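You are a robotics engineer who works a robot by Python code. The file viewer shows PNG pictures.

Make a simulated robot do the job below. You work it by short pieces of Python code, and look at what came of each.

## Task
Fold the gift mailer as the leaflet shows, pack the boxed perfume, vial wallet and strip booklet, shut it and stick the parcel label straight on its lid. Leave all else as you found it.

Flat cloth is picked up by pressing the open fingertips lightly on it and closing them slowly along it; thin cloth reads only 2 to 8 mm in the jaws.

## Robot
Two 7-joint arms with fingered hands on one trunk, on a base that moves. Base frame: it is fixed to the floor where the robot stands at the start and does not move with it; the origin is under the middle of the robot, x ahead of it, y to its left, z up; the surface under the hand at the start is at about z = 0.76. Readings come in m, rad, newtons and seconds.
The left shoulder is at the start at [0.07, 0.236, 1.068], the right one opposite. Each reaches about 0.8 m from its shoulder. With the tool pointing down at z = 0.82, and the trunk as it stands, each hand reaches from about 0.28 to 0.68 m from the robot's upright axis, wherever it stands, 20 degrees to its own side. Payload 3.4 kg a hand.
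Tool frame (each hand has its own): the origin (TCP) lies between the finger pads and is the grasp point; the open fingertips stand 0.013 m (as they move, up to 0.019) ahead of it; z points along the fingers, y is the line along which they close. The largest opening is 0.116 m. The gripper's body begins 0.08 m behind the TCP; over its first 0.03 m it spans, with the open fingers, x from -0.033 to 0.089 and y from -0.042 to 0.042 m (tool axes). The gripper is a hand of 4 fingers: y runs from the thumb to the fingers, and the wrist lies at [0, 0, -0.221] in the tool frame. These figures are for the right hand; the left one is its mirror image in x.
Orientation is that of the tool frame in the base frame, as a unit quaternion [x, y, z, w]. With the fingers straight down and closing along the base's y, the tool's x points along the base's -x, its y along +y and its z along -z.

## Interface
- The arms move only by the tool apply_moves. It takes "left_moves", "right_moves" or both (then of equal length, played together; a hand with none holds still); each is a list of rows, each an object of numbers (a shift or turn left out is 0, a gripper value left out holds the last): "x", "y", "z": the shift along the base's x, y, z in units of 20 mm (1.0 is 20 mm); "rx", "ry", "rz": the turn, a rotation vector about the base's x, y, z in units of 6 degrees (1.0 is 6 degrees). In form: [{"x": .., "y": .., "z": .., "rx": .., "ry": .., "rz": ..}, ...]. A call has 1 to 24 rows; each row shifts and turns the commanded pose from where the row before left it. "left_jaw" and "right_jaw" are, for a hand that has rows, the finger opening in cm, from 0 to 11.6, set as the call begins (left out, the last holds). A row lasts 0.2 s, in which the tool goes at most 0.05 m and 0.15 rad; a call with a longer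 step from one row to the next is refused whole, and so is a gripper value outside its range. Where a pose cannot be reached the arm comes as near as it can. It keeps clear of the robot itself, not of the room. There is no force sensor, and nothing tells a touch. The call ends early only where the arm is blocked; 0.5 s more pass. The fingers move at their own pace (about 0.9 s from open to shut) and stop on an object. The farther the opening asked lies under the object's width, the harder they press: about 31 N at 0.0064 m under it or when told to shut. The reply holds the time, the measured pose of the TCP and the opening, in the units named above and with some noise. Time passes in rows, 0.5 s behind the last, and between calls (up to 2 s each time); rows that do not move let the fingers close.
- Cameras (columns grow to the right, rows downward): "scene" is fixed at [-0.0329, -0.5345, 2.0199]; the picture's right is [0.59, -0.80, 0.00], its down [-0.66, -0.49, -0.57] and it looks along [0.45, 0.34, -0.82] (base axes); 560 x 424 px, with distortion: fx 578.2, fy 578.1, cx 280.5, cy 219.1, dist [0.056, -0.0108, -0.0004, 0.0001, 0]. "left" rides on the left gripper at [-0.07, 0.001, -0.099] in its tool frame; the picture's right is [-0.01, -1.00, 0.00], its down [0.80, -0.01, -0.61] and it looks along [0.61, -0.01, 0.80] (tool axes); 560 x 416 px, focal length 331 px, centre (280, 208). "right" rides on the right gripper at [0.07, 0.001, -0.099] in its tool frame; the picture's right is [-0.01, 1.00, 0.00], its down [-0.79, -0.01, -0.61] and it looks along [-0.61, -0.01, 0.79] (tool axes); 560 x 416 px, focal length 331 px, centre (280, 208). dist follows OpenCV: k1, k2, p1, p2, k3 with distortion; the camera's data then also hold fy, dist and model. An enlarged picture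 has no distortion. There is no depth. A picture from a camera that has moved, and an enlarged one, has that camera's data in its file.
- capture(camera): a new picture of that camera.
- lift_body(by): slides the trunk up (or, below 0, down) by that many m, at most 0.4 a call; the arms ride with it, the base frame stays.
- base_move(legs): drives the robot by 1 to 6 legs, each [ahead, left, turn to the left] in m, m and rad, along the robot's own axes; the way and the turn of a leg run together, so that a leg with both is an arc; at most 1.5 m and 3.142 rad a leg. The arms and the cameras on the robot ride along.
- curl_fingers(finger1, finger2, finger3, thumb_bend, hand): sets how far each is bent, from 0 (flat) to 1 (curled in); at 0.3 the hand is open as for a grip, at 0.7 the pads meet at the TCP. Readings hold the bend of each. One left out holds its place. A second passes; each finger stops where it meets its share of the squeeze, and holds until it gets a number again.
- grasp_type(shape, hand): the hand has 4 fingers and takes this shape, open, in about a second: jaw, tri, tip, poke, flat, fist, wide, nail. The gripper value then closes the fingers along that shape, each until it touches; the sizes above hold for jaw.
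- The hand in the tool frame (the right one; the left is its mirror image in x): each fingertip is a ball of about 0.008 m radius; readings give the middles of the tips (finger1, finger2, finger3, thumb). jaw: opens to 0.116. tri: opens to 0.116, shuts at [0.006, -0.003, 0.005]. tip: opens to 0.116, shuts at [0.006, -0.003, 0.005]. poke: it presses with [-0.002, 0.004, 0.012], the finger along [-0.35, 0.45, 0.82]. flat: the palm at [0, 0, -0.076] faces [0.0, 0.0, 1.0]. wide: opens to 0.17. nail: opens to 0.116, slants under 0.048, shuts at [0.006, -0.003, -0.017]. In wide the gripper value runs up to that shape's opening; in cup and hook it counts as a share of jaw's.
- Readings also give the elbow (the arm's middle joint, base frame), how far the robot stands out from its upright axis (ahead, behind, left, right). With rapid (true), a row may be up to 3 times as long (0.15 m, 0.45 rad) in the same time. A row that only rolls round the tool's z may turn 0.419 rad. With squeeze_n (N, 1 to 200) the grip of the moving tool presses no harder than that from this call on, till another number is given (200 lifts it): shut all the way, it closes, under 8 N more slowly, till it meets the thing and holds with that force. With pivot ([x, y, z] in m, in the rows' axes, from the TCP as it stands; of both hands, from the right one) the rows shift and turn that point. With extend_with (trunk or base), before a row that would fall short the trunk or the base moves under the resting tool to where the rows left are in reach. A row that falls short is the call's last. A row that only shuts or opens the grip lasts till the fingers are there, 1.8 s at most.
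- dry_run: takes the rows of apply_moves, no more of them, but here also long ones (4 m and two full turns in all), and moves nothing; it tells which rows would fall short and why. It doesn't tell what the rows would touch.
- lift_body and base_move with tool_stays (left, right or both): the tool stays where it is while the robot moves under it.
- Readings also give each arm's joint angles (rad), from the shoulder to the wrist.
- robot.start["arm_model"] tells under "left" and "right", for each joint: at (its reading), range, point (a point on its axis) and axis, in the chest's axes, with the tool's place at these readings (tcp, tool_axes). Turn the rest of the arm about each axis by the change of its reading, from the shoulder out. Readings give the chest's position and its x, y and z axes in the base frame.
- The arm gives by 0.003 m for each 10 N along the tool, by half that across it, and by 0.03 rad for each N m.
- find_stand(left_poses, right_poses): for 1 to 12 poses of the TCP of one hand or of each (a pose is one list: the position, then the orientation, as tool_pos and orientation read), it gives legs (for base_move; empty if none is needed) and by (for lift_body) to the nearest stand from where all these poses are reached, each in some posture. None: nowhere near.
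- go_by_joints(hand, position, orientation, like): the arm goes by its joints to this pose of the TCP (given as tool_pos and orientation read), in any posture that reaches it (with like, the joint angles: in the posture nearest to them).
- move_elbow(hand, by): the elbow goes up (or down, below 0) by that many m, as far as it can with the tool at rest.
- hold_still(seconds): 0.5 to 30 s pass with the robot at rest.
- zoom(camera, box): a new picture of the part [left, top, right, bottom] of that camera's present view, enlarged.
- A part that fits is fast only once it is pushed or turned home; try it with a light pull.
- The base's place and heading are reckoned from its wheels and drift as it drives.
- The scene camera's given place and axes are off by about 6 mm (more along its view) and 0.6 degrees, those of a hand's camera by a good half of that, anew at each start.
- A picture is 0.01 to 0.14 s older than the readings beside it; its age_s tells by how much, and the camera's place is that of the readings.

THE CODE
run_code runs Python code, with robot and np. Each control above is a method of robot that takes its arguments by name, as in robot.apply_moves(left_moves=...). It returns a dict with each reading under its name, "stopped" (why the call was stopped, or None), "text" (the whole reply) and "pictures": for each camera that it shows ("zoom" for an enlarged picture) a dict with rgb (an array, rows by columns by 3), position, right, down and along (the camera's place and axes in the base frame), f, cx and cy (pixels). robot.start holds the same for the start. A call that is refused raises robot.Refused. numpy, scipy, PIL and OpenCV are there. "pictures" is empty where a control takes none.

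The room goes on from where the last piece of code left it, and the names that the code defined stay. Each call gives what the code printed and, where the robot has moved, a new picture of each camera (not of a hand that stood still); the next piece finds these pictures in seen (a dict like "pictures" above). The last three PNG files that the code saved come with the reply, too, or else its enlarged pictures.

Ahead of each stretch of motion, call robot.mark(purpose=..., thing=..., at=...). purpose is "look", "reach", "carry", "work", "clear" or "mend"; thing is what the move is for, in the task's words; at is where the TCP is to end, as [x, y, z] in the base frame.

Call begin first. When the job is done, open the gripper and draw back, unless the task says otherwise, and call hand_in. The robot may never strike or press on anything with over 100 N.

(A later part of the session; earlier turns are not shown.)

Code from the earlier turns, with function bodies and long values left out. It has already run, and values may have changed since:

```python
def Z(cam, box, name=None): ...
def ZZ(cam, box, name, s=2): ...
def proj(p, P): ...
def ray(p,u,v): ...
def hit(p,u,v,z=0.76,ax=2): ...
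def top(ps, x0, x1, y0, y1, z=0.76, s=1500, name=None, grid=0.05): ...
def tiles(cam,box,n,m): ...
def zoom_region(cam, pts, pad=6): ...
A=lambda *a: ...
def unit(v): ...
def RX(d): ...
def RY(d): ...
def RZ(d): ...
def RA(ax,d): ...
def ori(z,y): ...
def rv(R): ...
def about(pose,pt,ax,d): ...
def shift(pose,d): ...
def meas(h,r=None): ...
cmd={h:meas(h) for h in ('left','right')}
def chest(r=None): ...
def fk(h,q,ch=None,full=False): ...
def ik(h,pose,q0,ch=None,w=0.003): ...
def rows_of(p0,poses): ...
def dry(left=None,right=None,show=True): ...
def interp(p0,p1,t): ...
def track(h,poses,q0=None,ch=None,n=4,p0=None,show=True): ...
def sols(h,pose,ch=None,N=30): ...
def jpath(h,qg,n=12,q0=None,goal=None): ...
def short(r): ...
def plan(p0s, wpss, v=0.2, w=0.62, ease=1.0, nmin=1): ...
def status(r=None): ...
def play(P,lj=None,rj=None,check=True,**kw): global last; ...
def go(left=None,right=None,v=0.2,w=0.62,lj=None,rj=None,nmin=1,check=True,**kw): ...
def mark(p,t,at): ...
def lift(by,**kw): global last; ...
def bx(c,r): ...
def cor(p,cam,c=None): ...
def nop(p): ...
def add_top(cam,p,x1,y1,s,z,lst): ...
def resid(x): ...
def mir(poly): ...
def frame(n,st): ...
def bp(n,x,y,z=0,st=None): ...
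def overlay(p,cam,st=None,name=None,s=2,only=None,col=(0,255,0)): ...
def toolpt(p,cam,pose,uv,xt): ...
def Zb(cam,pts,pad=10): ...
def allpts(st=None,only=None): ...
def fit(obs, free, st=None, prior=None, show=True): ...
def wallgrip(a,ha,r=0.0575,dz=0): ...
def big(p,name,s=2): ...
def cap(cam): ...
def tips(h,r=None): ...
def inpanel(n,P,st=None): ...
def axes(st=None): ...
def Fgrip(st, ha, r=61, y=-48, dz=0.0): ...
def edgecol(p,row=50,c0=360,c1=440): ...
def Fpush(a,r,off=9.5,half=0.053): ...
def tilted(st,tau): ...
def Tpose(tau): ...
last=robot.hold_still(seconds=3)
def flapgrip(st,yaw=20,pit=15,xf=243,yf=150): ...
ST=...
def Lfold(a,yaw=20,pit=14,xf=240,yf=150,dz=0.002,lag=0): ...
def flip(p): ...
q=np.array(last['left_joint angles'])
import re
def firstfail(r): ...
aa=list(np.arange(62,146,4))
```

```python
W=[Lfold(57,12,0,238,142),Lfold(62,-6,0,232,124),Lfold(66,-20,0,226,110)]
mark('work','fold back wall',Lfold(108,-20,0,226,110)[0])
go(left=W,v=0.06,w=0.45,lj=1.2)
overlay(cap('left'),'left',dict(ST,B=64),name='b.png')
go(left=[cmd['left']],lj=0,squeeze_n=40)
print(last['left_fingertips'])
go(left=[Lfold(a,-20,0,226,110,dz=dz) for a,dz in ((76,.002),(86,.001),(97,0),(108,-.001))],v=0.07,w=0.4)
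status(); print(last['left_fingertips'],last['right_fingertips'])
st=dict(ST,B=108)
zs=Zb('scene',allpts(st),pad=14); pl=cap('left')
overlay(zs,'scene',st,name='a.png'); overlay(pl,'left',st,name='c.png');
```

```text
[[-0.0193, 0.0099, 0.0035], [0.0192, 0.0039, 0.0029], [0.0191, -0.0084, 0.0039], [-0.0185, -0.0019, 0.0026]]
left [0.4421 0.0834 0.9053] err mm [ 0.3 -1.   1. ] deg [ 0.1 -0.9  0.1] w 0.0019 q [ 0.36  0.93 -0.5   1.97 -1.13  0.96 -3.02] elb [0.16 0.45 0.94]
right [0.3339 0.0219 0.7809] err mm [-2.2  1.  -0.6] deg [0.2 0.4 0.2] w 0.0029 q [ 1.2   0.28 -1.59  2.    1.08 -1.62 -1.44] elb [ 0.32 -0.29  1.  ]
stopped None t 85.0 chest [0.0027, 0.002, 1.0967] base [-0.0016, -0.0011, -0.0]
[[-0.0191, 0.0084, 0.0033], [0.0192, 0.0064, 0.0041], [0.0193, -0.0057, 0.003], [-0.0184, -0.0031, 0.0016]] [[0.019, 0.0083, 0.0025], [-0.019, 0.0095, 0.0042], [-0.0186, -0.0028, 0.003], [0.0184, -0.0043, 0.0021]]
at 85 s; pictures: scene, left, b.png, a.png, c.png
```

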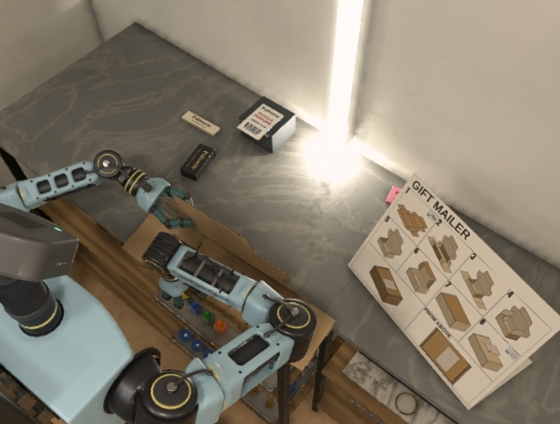

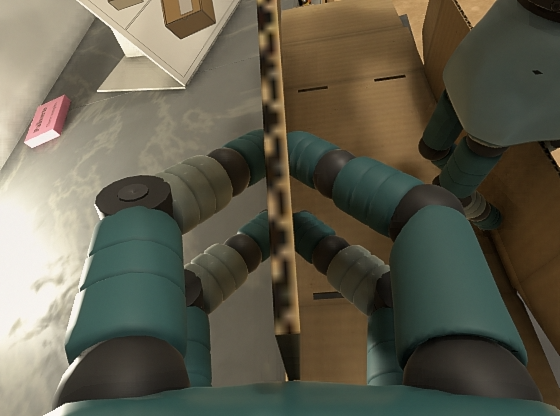

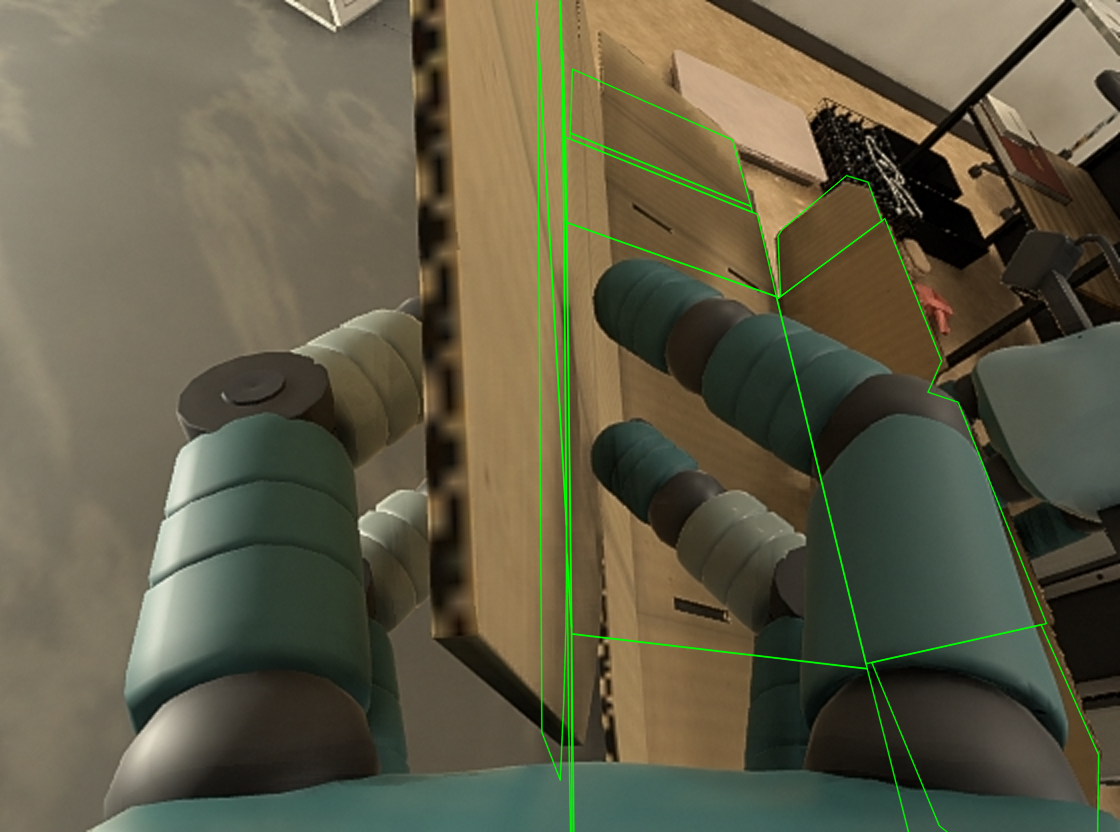

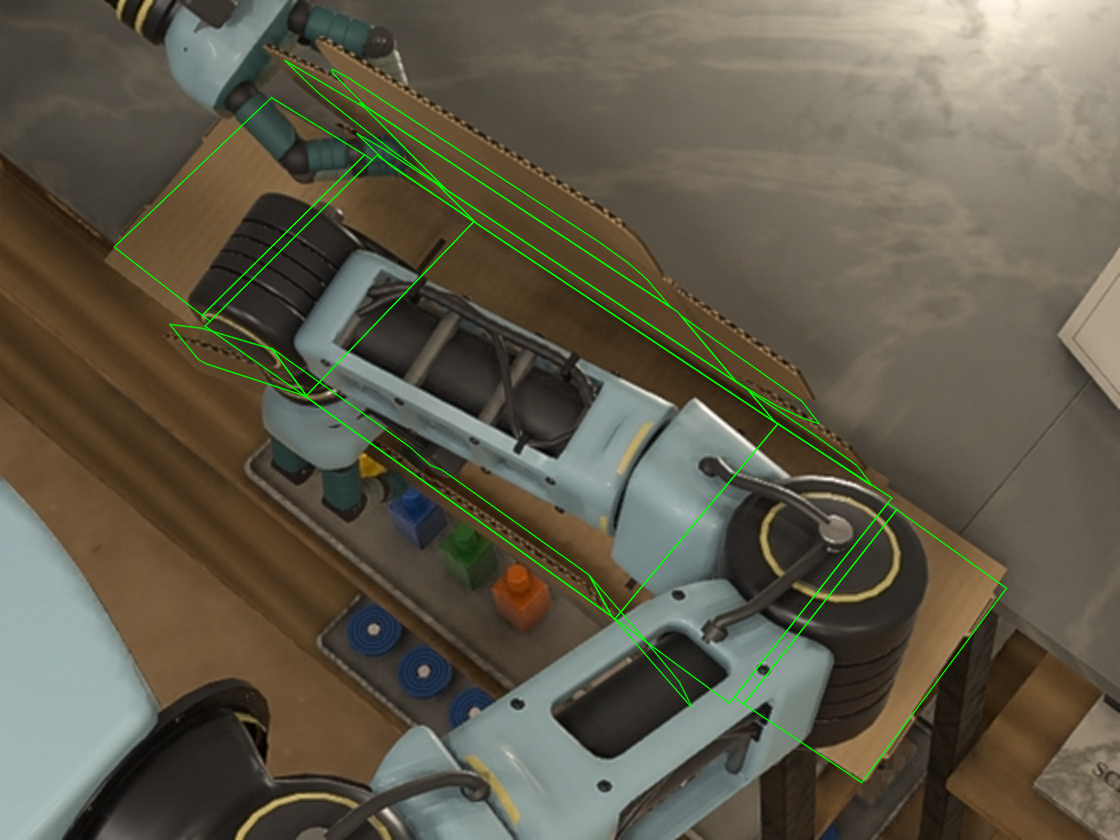

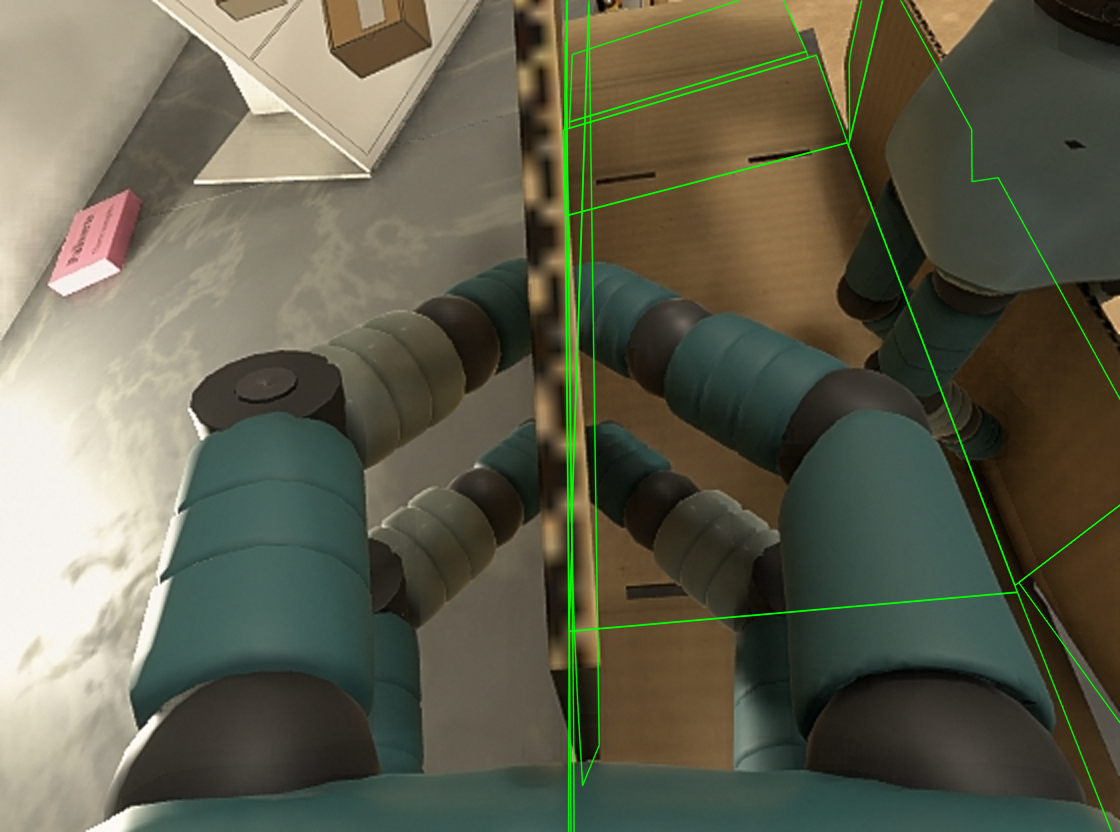

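```python
pr=big(cap('right'),'a.png')
ob=[(zs,'scene',2,[(1005,568,'iR',69,-278.2),(863,780,'iR',-69,-278.2),(106,260,'iL',-69,278.2),(166,337,'eFL',-135.7,183.5),(443,241,'base',55,110),(629,586,'base',-55,-110),(815,398,'dR',218.5,-174.9),(800,373,'dR',269,-174.9),(265,47,'dL',269,174.9),(662,277,'lid',301,-105.4),(450,124,'tuck',373.4,0,373.4,50),(560,186,'tuck',373.4,0,373.4,50)]),
 (pl,'left',2,[(597,182,'base',55,-110),(655,175,'base',24.2,-110),(749,160,'base',-24.2,-110),(810,152,'base',-55,-110),(627,593,'base',55,110),(575,668,'dL',269,174.9),(540,100,'dL',269,174.9,293.5,105.4)])]
st=fit(ob,['x','y','z','yaw','pitch','roll','B','lid','dL','F'],dict(ST,B=105),prior={'z':0.005,'pitch':4,'roll':4})
for c in ((75,113),(75,-113),(-75,113),(-75,-113)): print(c,bp('base',*c,0,st))
print([inpanel('lid',t,st) for t in tips('left')])
overlay(zs,'scene',st,name='b.png'); overlay(pl,'left',st,name='c.png');
```

```text
{'x': (0.4092, 0.0005), 'y': (-0.029, 0.0005), 'z': (0.7722, 0.0008), 'yaw': (1.1, 0.1), 'pitch': (-9.5, 0.8), 'roll': (-0.6, 0.2), 'B': (97.7, 1.4), 'lid': (-0.2, 1.9), 'dL': (0.2, 1.5), 'F': (90.9, 1.6)}
res mm [1.2 1.  0.3 1.2 2.1 0.8 0.4 0.5 3.7 5.3 1.3 1.1 0.6 0.5 0.6 1.  1.6 3.6 2. ]
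(75, 113) [0.4809 0.085  0.7833]
(75, -113) [ 0.4849 -0.1402  0.7857]
(-75, 113) [0.3335 0.0822 0.7587]
(-75, -113) [ 0.3374 -0.1431  0.7611]
[array([220.4, 100.8,  -6.3]), array([184.1, 113.5,  -5.7]), array([184. , 114.8,   6.4]), array([220. , 102.9,   5.2])]
at 85 s; pictures: a.png, b.png, c.png
```

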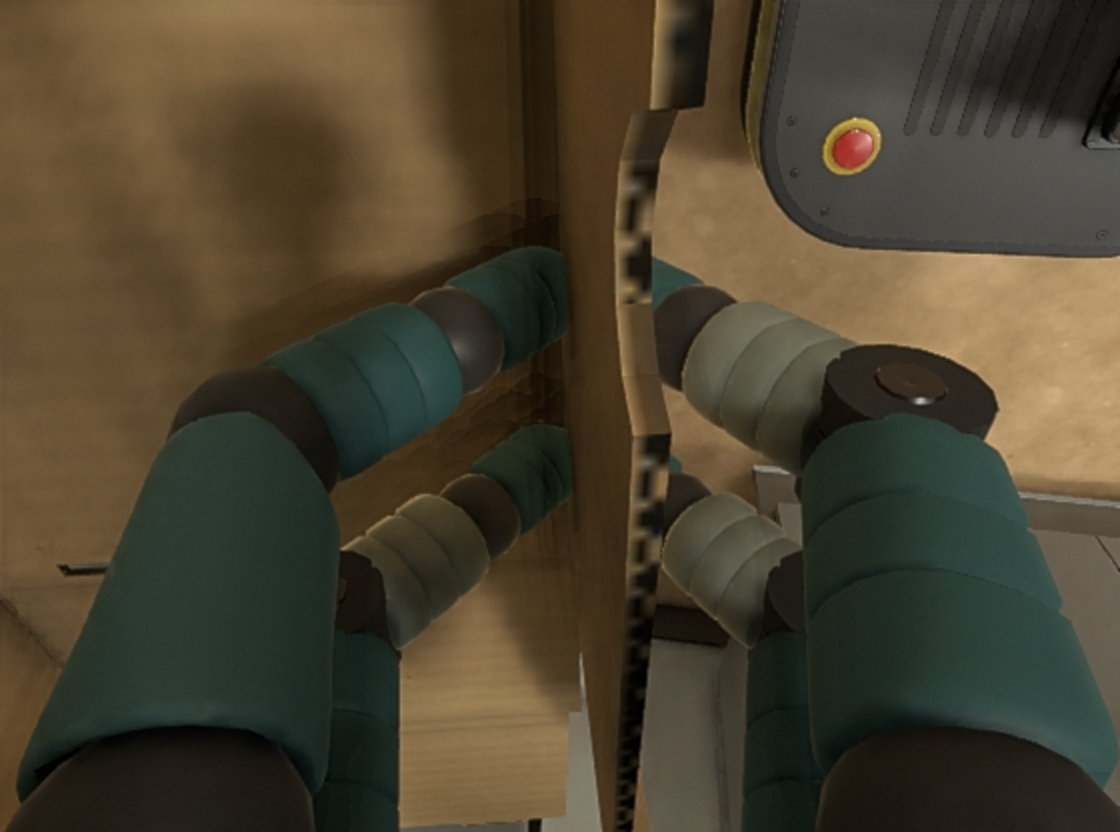

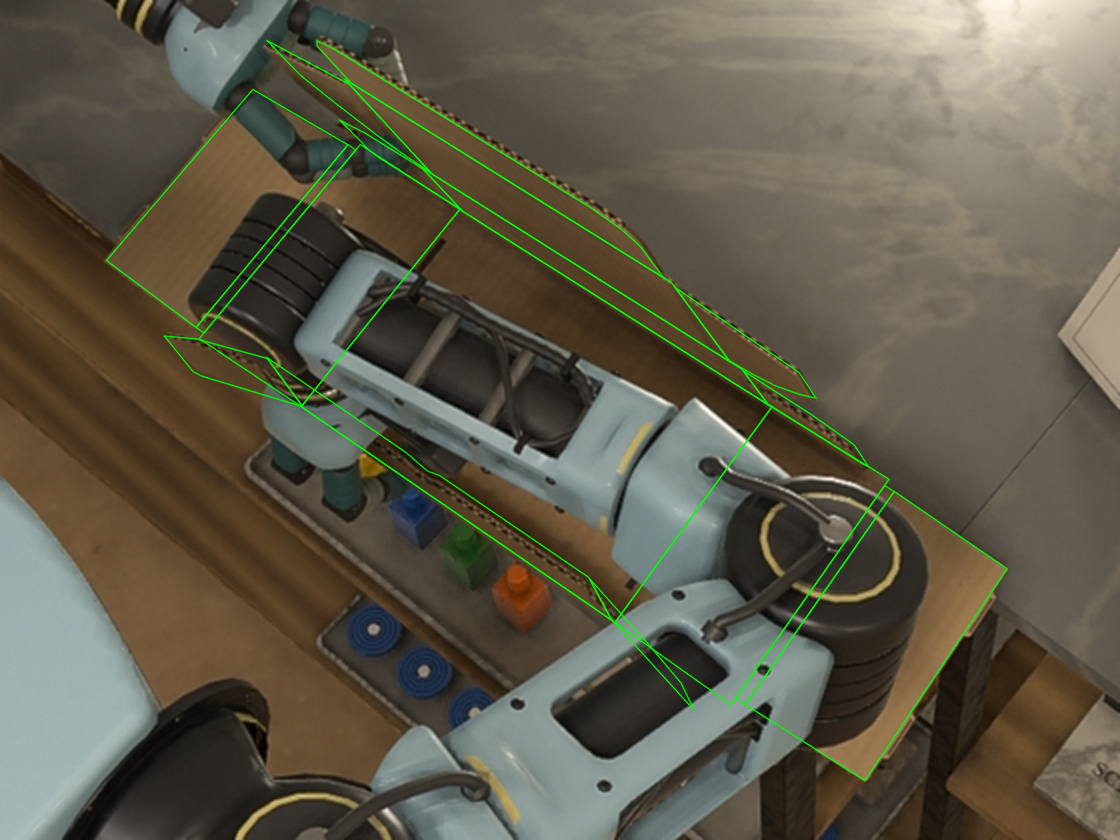

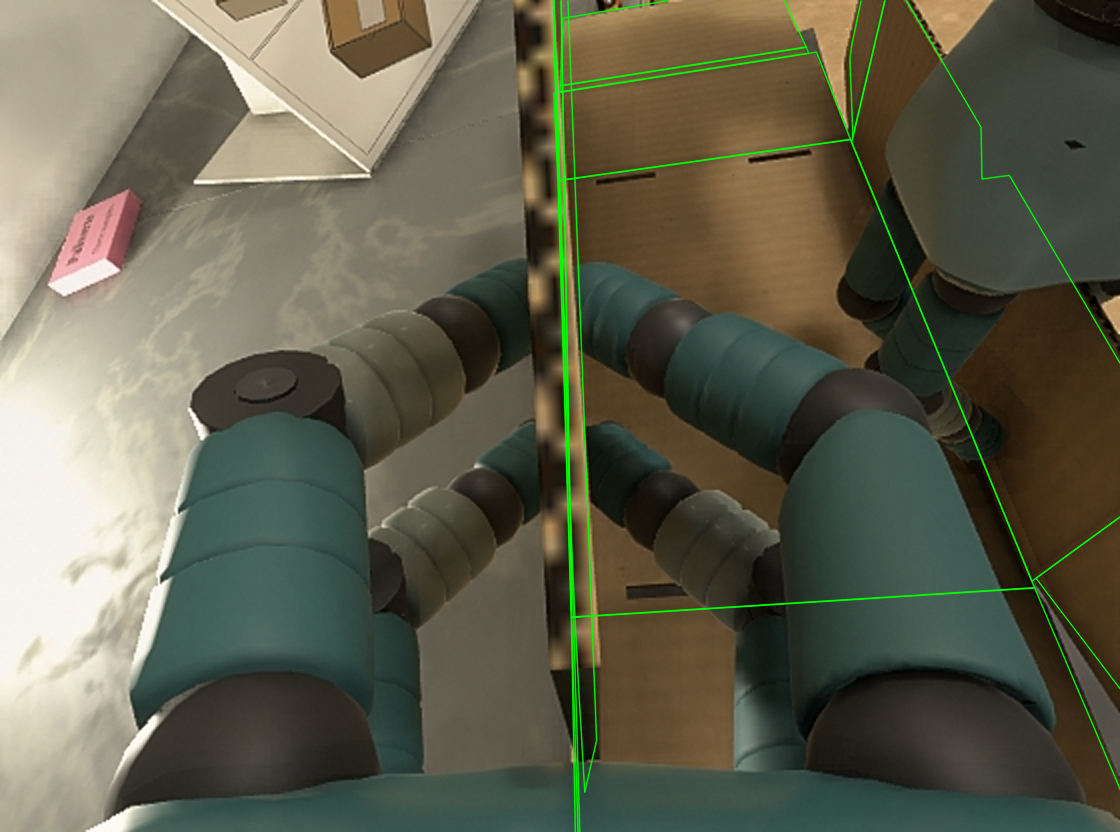

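```python
ST.update(x=0.4105,y=-0.029,yaw=1.0,F=81,pitch=0,roll=0,z=0.7608)
mL=meas('left'); Rl_,tl_=frame('lid',st)
GRL=(Rl_.T@(mL[0]-tl_),Rl_.T@mL[1])     # grip in the lid's frame
def Llid(B,lid=0,dz=0.0,st=None):
    R,t=frame('lid',dict(st or ST,B=B,lid=lid)); return (t+R@GRL[0]+A(0,0,dz),R@GRL[1])
p=Llid(112,0,-0.004); print(p[0]-cmd['left'][0],np.degrees(rv(p[1]@cmd['left'][1].T)))
mark('work','fold back wall',p[0])
go(left=[Llid(109,0,0.008),p],v=0.04,w=0.3)
status(); print(last['left_fingertips'],last['right_fingertips'])
st2=dict(ST,B=112)
zs=Zb('scene',allpts(st2),pad=14); pl=cap('left')
overlay(zs,'scene',st2,name='a.png'); overlay(pl,'left',st2,name='c.png');
```

```text
[-0.0077 -0.0026 -0.0293] [ 0.7947 -5.9332  0.1585]
NOT RUN: left hand would fall short: row 4 (row 4: joint 7 at its end (1 is at the shoulder); short by 0.005 m and 0.017 rad; another posture of the arm reaches the last pose; with extend_with the robot looks for a place from which the rows are in reach)
left fingertips at the last pose, as now bent (base frame): [[0.435, 0.071, 0.894], [0.447, 0.084, 0.86], [0.436, 0.085, 0.855], [0.425, 0.073, 0.888]]
left [0.4421 0.0834 0.9053] err mm [ 0.3 -1.   1. ] deg [ 0.1 -0.9  0.1] w 0.0019 q [ 0.36  0.93 -0.5   1.97 -1.13  0.96 -3.02] elb [0.16 0.45 0.94]
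right [0.3339 0.0219 0.7809] err mm [-2.2  1.  -0.6] deg [0.2 0.4 0.2] w 0.0029 q [ 1.2   0.28 -1.59  2.    1.08 -1.62 -1.44] elb [ 0.32 -0.29  1.  ]
stopped None t 85.0 chest [0.0027, 0.002, 1.0967] base [-0.0016, -0.0011, -0.0]
[[-0.0191, 0.0084, 0.0033], [0.0192, 0.0064, 0.0041], [0.0193, -0.0057, 0.003], [-0.0184, -0.0031, 0.0016]] [[0.019, 0.0083, 0.0025], [-0.019, 0.0095, 0.0042], [-0.0186, -0.0028, 0.003], [0.0184, -0.0043, 0.0021]]
at 85 s; pictures: scene, a.png, c.png
```

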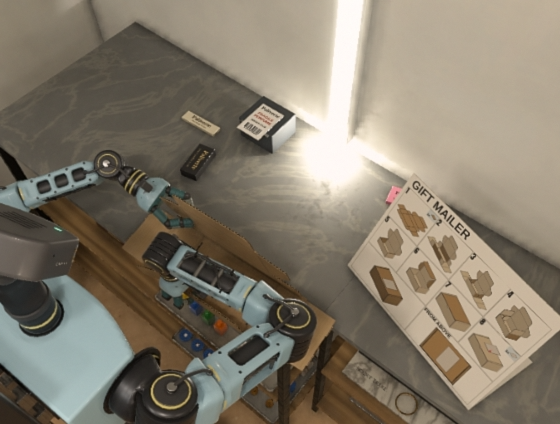

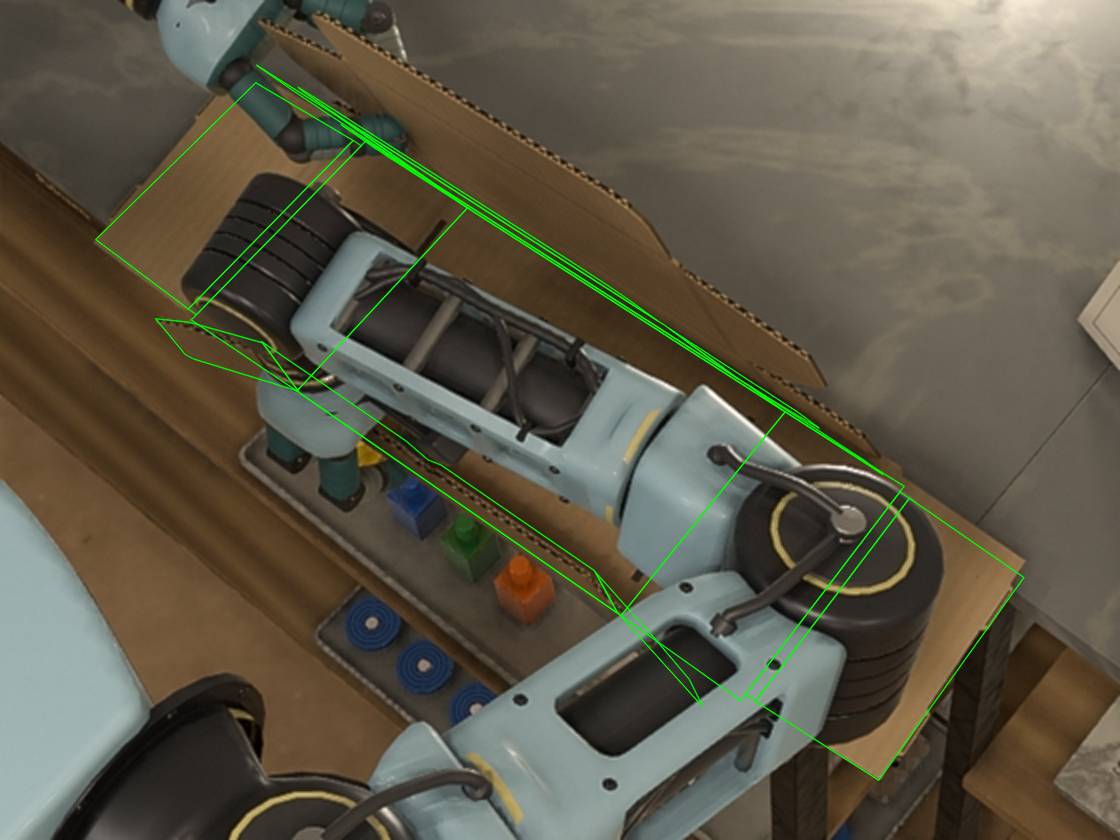

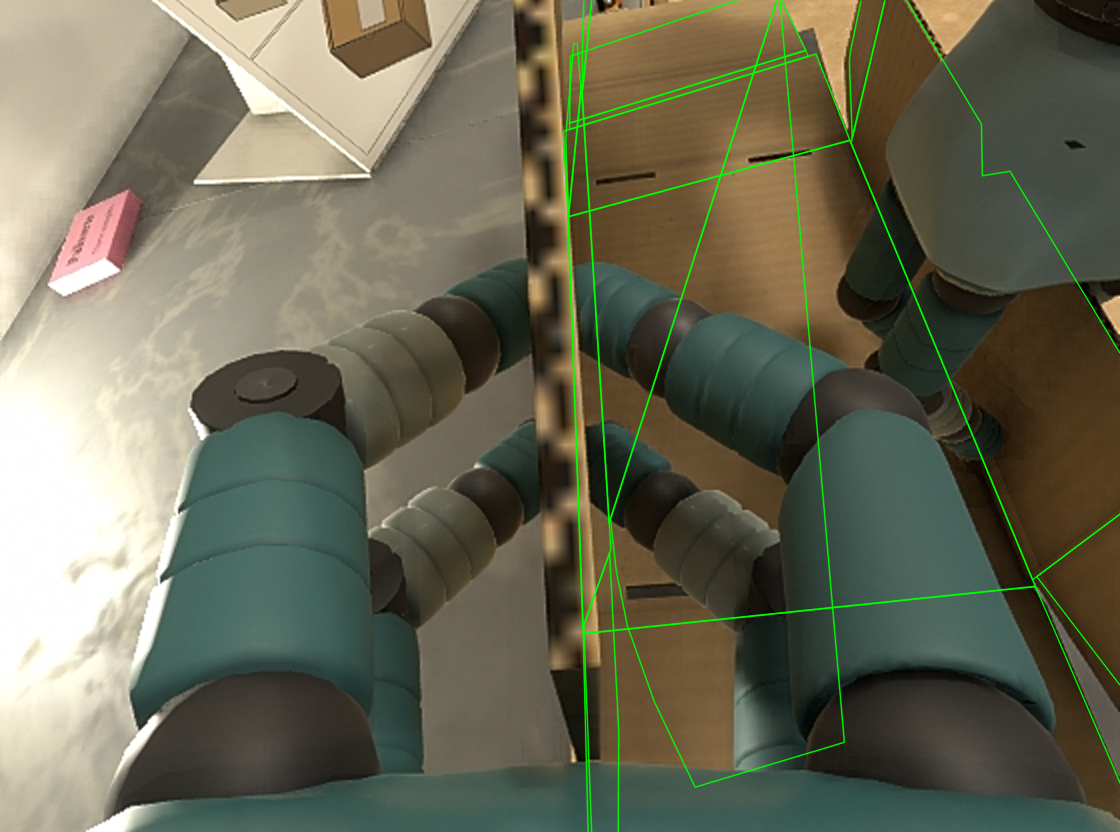

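```python
c0,C0=chest()
q0=np.array(last['left_joint angles'])
for dzt in (0,-0.06,-0.12):
    ch=(c0+A(0,0,dzt),C0); q=q0.copy()
    for B,l in ((110,0),(120,0),(130,0),(140,-10),(140,0)):
        q,e,er=ik('left',Llid(B,l,-0.003),q,ch,w=0.001)
        print(dzt,B,l,np.round(q,2),'%.3f %.3f'%(e,er),np.round(fk('left',q,ch,True)[2][3],2))
```

```text
0 110 0 [ 0.12  0.44 -0.1   1.95 -1.57  1.36 -3.  ] 0.001 0.010 [0.13 0.35 0.85]
0 120 0 [ 0.02  0.65 -0.19  2.13 -1.57  1.1  -3.  ] 0.010 0.110 [0.1  0.4  0.88]
0 130 0 [ 0.15  1.12 -0.61  2.29 -1.57  0.49 -3.  ] 0.017 0.187 [0.11 0.48 0.97]
0 140 -10 [ 0.29  1.22 -0.83  2.31 -1.57  0.34 -3.  ] 0.018 0.192 [0.12 0.49 0.99]
0 140 0 [ 1.22  1.28 -1.93  2.13 -2.86 -0.38 -1.83] 0.000 0.000 [0.16 0.49 1.05]
-0.06 110 0 [ 0.4   0.96 -0.48  2.03 -1.14  0.95 -2.95] 0.000 0.000 [0.16 0.45 0.89]
-0.06 120 0 [ 0.08  0.47 -0.04  2.15 -1.57  1.33 -3.  ] 0.001 0.010 [0.12 0.36 0.8 ]
-0.06 130 0 [-0.02  0.77 -0.14  2.31 -1.57  0.99 -3.  ] 0.011 0.115 [0.09 0.42 0.84]
-0.06 140 -10 [-0.06  0.84 -0.17  2.34 -1.57  0.9  -3.  ] 0.013 0.127 [0.09 0.44 0.85]
-0.06 140 0 [ 1.33  1.39 -1.87  2.43 -1.58  0.   -3.  ] 0.017 0.168 [0.14 0.5  1.01]
-0.12 110 0 [ 0.54  0.98 -0.45  2.07 -1.12  1.   -2.79] 0.000 0.000 [0.18 0.46 0.85]
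-0.12 120 0 [ 0.36  1.05 -0.36  2.2  -1.15  0.88 -2.96] 0.000 0.000 [0.15 0.47 0.85]
-0.12 130 0 [ 0.07  0.5   0.02  2.31 -1.57  1.3  -3.  ] 0.002 0.015 [0.11 0.37 0.74]
-0.12 140 -10 [ 0.01  0.53  0.03  2.35 -1.57  1.26 -3.  ] 0.003 0.030 [0.1  0.38 0.74]
-0.12 140 0 [-0.04  0.9  -0.09  2.46 -1.57  0.85 -3.  ] 0.013 0.121 [0.09 0.45 0.8 ]
at 85 s; pictures: none, as the robot has not moved
```

```python
stV=dict(st); mR=meas('right')
Pp=inpanel('F',mR[0]+0.004*mR[1][:,2],stV); print(Pp)
lidw=stV['B']-stV['pitch']
def Vst(B,Fw):
    s=dict(stV,pitch=B-lidw,B=B); s['F']=Fw-s['pitch']
    d=bp('base',75,0,0,stV)-bp('base',75,0,0,s); s['x']+=d[0]; s['y']+=d[1]; s['z']+=d[2]; return s
def Vpose(B,Fw,ha):
    s=Vst(B,Fw); R=RY(ha-83)@cmd0R[1]
    return (bp('F',Pp[0],Pp[1],Pp[2],s)-0.004*R[:,2]+offR,R)
cmd0R=cmd['right']; offR=A(0,0,0)
print(Vpose(stV['B'],stV['F']+stV['pitch'],83)[0],cmd['right'][0])
W=[Vpose(B,Fw,ha) for B,Fw,ha in ((107,83,83),(117,90,84),(127,96,85),(137,100,86))]
mark('work','fold back wall',W[-1][0])
go(right=W,v=0.05)
status(); print(last['left_fingertips'],last['right_fingertips'])
st2=Vst(137,100)
zs=Zb('scene',allpts(st2),pad=14); pl=cap('left')
overlay(zs,'scene',st2,name='a.png'); overlay(pl,'left',st2,name='c.png');
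```

```text
[-92.4  52.3   2.5]
[0.3339 0.0219 0.7809] [0.3361 0.0209 0.7815]
left [0.4421 0.0849 0.9056] err mm [0.3 0.5 1.3] deg [ 0.3 -0.9  0.2] w 0.0018 q [ 0.35  0.93 -0.5   1.96 -1.13  0.96 -3.02] elb [0.15 0.45 0.94]
right [0.3541 0.0236 0.8779] err mm [-3.1  1.3 -1.3] deg [-0.   0.3  0.1] w 0.0021 q [ 1.38  0.26 -1.41  1.95  1.38 -1.74 -1.49] elb [ 0.34 -0.28  1.05]
stopped None t 88.0 chest [0.0021, 0.0015, 1.0997] base [-0.0016, -0.0011, -0.0]
[[-0.0191, 0.0084, 0.0033], [0.0192, 0.0064, 0.0041], [0.0193, -0.0057, 0.003], [-0.0194, -0.0022, 0.0016]] [[0.019, 0.0083, 0.0025], [-0.0193, 0.0079, 0.0026], [-0.0192, -0.0036, 0.0032], [0.0194, -0.0053, 0.0022]]
at 88 s; pictures: scene, right, a.png, c.png
```

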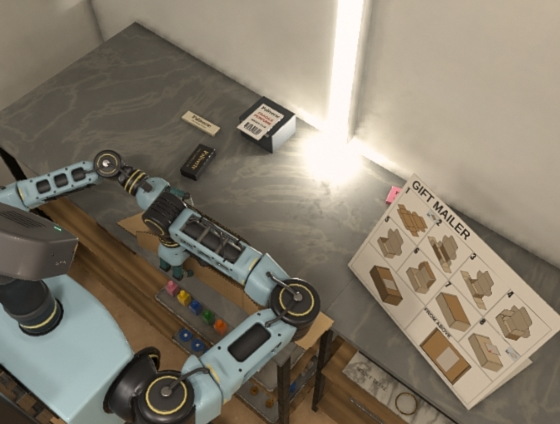

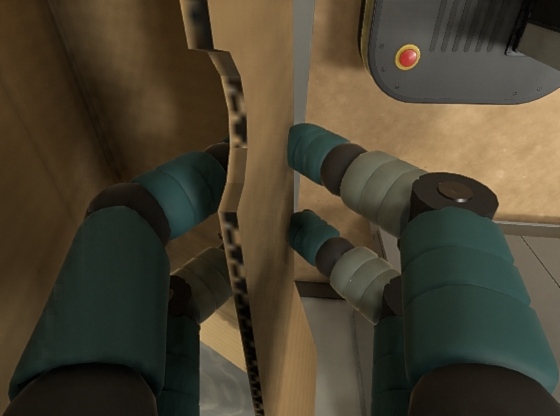

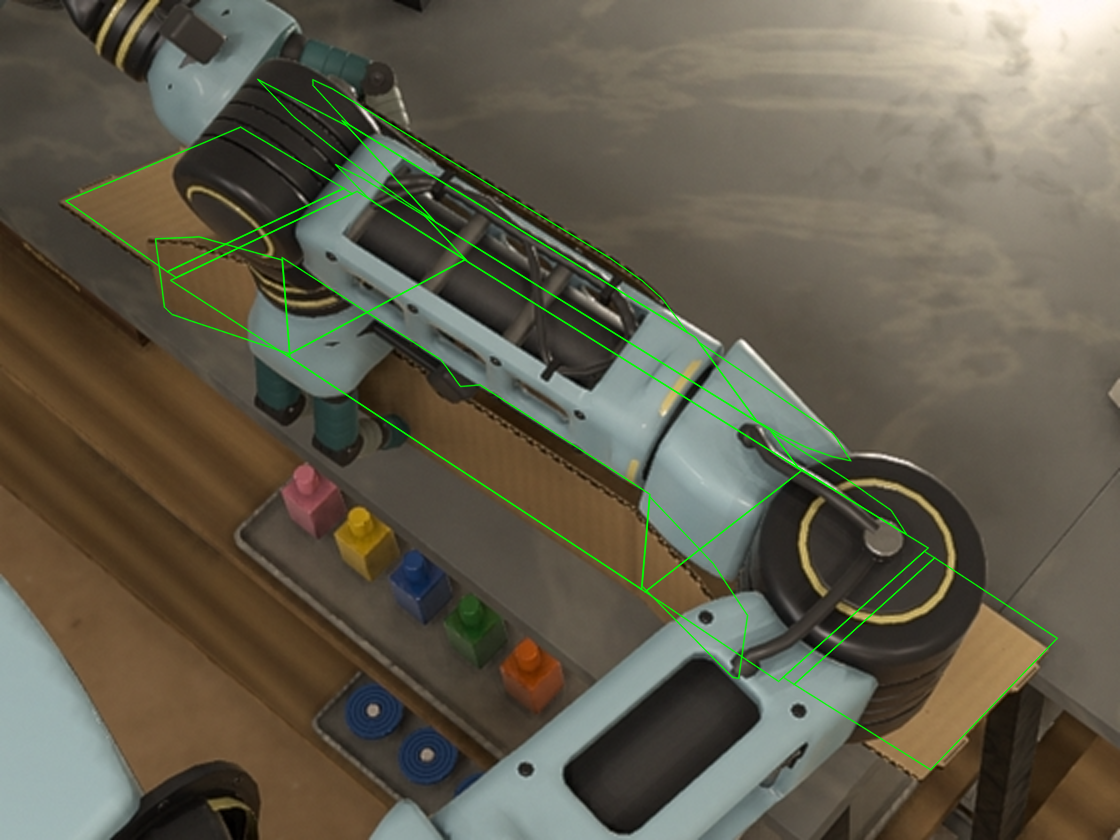

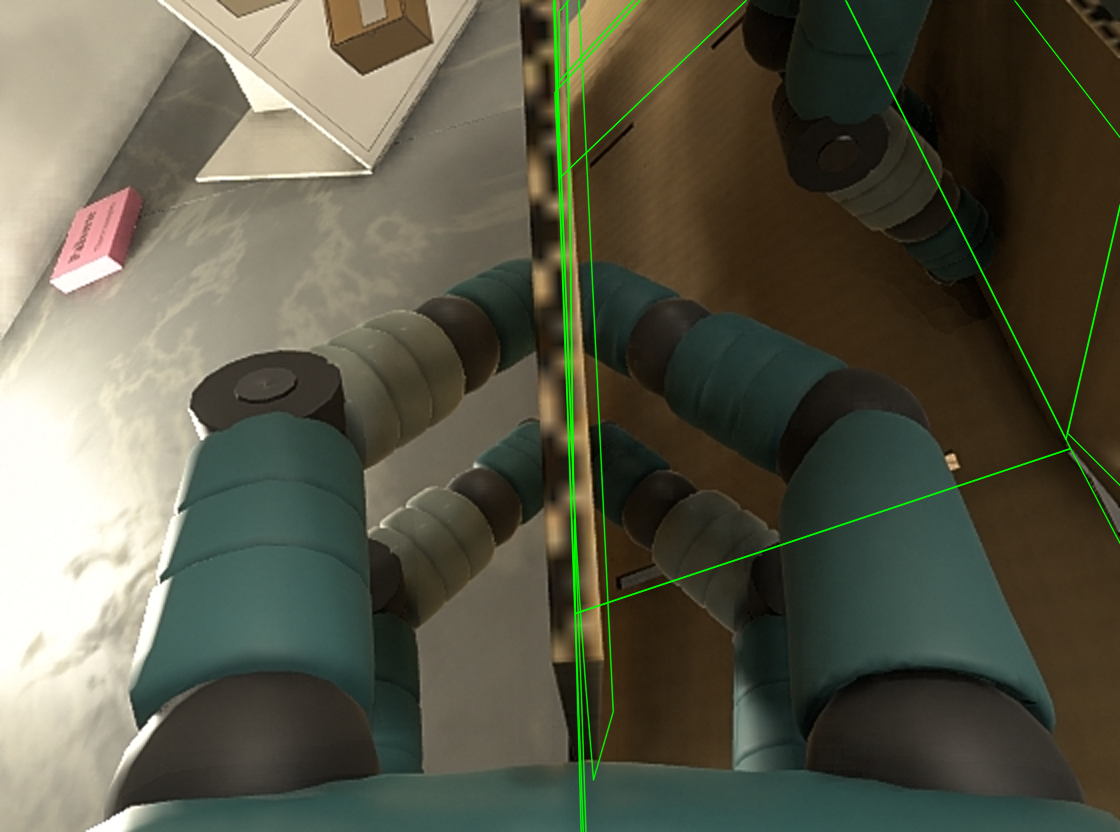

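```python
W=[Vpose(146,103,88)]
go(right=W,v=0.03)
status(); print(last['left_fingertips'],last['right_fingertips'])
st2=Vst(145,102)
zs=Zb('scene',allpts(st2),pad=14); pl=cap('left')
overlay(zs,'scene',st2,name='a.png'); overlay(pl,'left',st2,name='c.png');
```

```text
left [0.4422 0.085  0.9044] err mm [0.4 0.6 0.1] deg [ 0.2 -0.9  0.4] w 0.0018 q [ 0.35  0.93 -0.5   1.96 -1.13  0.95 -3.02] elb [0.15 0.45 0.94]
right [0.3667 0.0227 0.8985] err mm [-4.7  0.1  0.2] deg [-0.   0.4  0.3] w 0.0023 q [ 1.41  0.25 -1.36  1.88  1.44 -1.77 -1.55] elb [ 0.34 -0.28  1.06]
stopped None t 89.5 chest [0.0023, 0.0015, 1.0996] base [-0.0016, -0.0011, -0.0]
[[-0.0191, 0.0084, 0.0033], [0.019, 0.0075, 0.0038], [0.0187, -0.005, 0.0027], [-0.0181, -0.0035, 0.0024]] [[0.019, 0.0067, 0.0028], [-0.0193, 0.0079, 0.0026], [-0.0192, -0.0036, 0.0032], [0.0194, -0.0053, 0.0022]]
at 90 s; pictures: scene, right, a.png, c.png
```

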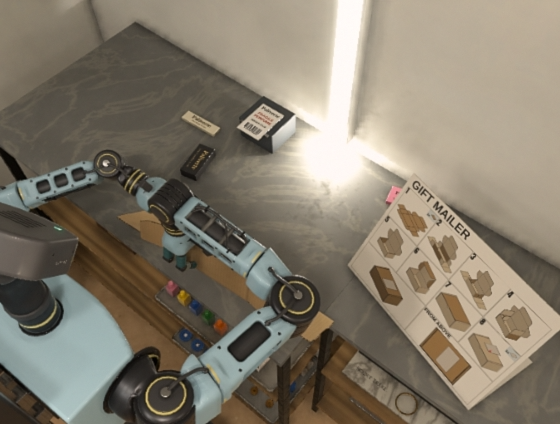

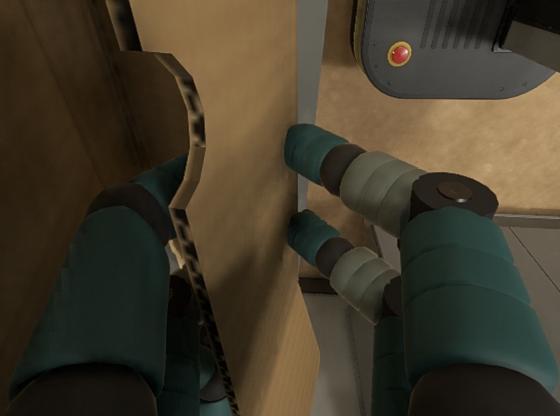

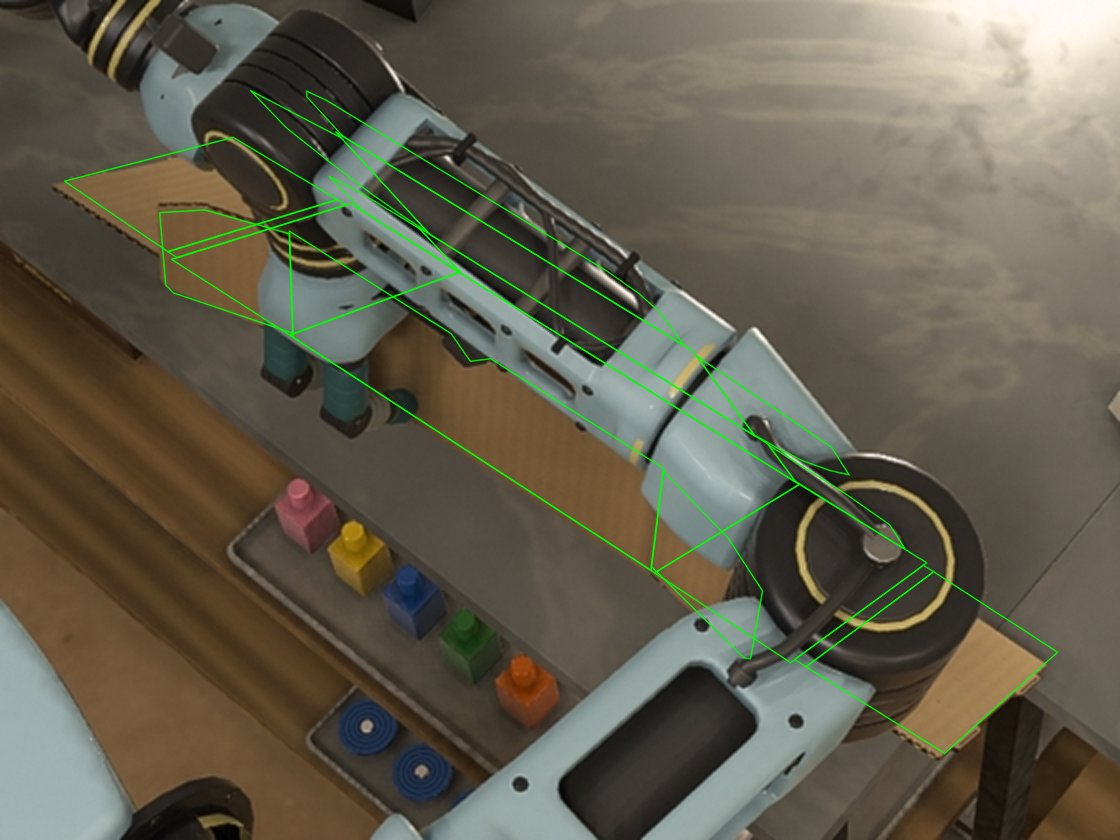

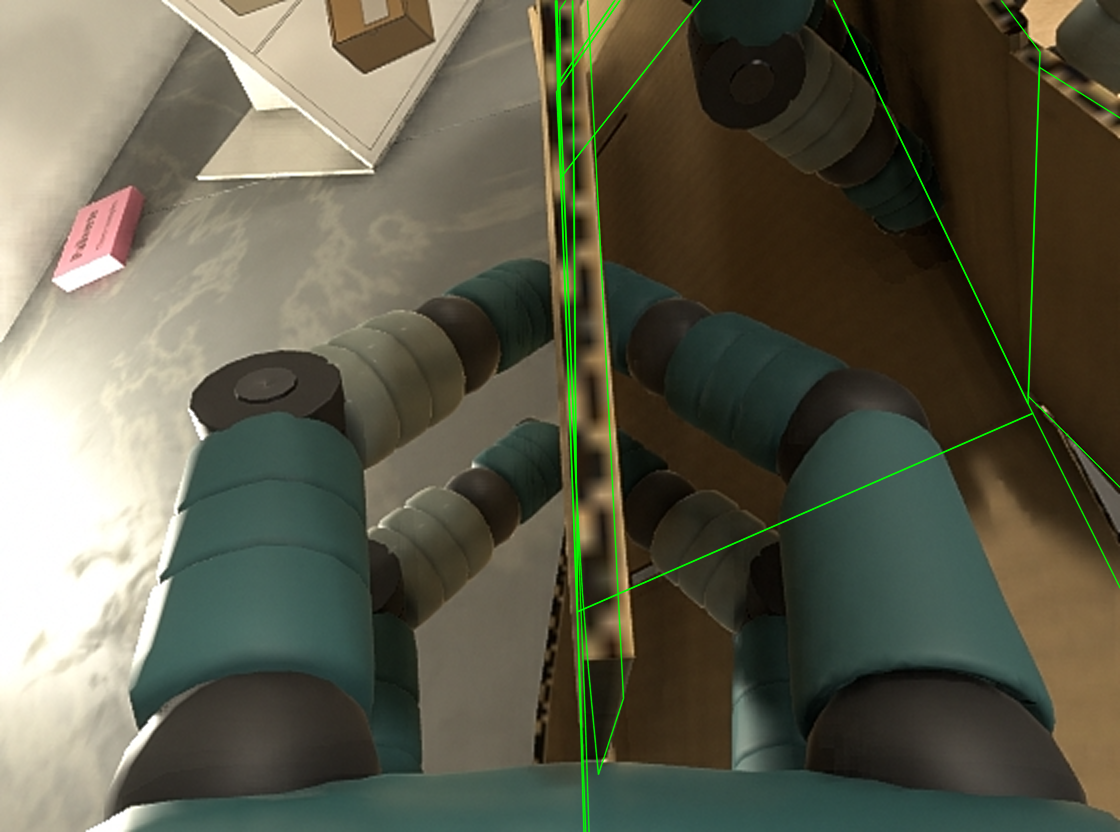

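```python
last=robot.hold_still(seconds=3)
def both(pitch,B,h,Fw,ha):
    s=dict(ST,pitch=pitch,B=B,lid=0,F=Fw-pitch)
    d=bp('base',75,0,0,ST)+A(0,0,h)-bp('base',75,0,0,s); s['x']+=d[0]; s['y']+=d[1]; s['z']+=d[2]
    R,t=frame('lid',s); L=(t+R@GRL[0],R@GRL[1])
    Rr=RY(ha-83)@cmd0R[1]
    return L,(bp('F',Pp[0],Pp[1],Pp[2],s)-0.004*Rr[:,2]+A(0.002,0,0),Rr)
seq=[both(25,128,0.021,97,86),both(12,106,0.014,90,84),both(3,88,0.006,84,83),both(0,78,0.002,81,83)]
print(seq[0][0][0]-cmd['left'][0],seq[-1][1][0])
mark('work','fold back wall',seq[-1][0][0])
go(left=[s[0] for s in seq],right=[s[1] for s in seq],v=0.07,w=0.4)
status()
ST.update(B=78,lid=0)
gR=Fgrip(ST,83,r=19,y=-48)
mark('reach','gift mailer front wall',gR[0])
go(right=[cmd['right']],rj=1.6,nmin=1)
go(right=[Fgrip(ST,83,r=21,y=30),gR],v=0.11)
go(right=[gR],rj=0,nmin=1)
status(); print(last['right_fingertips'])
zs=Zb('scene',allpts(),pad=14); pl=cap('left')
overlay(zs,'scene',name='a.png'); overlay(pl,'left',name='c.png');
```

```text
[ 0.0114 -0.0022  0.0019] [0.3361 0.0218 0.7843]
left [0.5089 0.0825 0.8866] err mm [ 0.3 -0.7 -1.7] deg [-0.  -0.2 -0.3] w 0.0015 q [ 0.71  0.68 -0.69  1.44 -1.07  1.28 -2.71] elb [0.24 0.39 0.94]
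right [0.3353 0.0228 0.7849] err mm [-0.8  1.   0.6] deg [0.3 0.  0. ] w 0.0033 q [ 1.26  0.28 -1.63  2.    1.12 -1.58 -1.4 ] elb [ 0.33 -0.28  1.02]
stopped None t 96.8 chest [0.0027, 0.0016, 1.0995] base [-0.0016, -0.0011, -0.0]
left [0.5089 0.082  0.8867] err mm [ 0.3 -1.2 -1.6] deg [-0.2 -0.4 -0.2] w 0.0013 q [ 0.71  0.68 -0.69  1.44 -1.07  1.28 -2.72] elb [0.24 0.39 0.94]
right [ 0.3307 -0.0788  0.7853] err mm [-2.4 -0.6  1.8] deg [ 0.3 -0.   0.2] w 0.0017 q [ 1.27  0.67 -1.65  2.28  1.1  -1.52 -1.53] elb [ 0.29 -0.38  1.03]
stopped None t 101.3 chest [0.0025, 0.0008, 1.0984] base [-0.0016, -0.0011, -0.0]
[[0.0193, 0.0068, 0.0042], [-0.0192, 0.0064, 0.0044], [-0.019, -0.0072, 0.0037], [0.0197, -0.0059, 0.0029]]
at 101 s; pictures: scene, right, left, a.png, c.png
```

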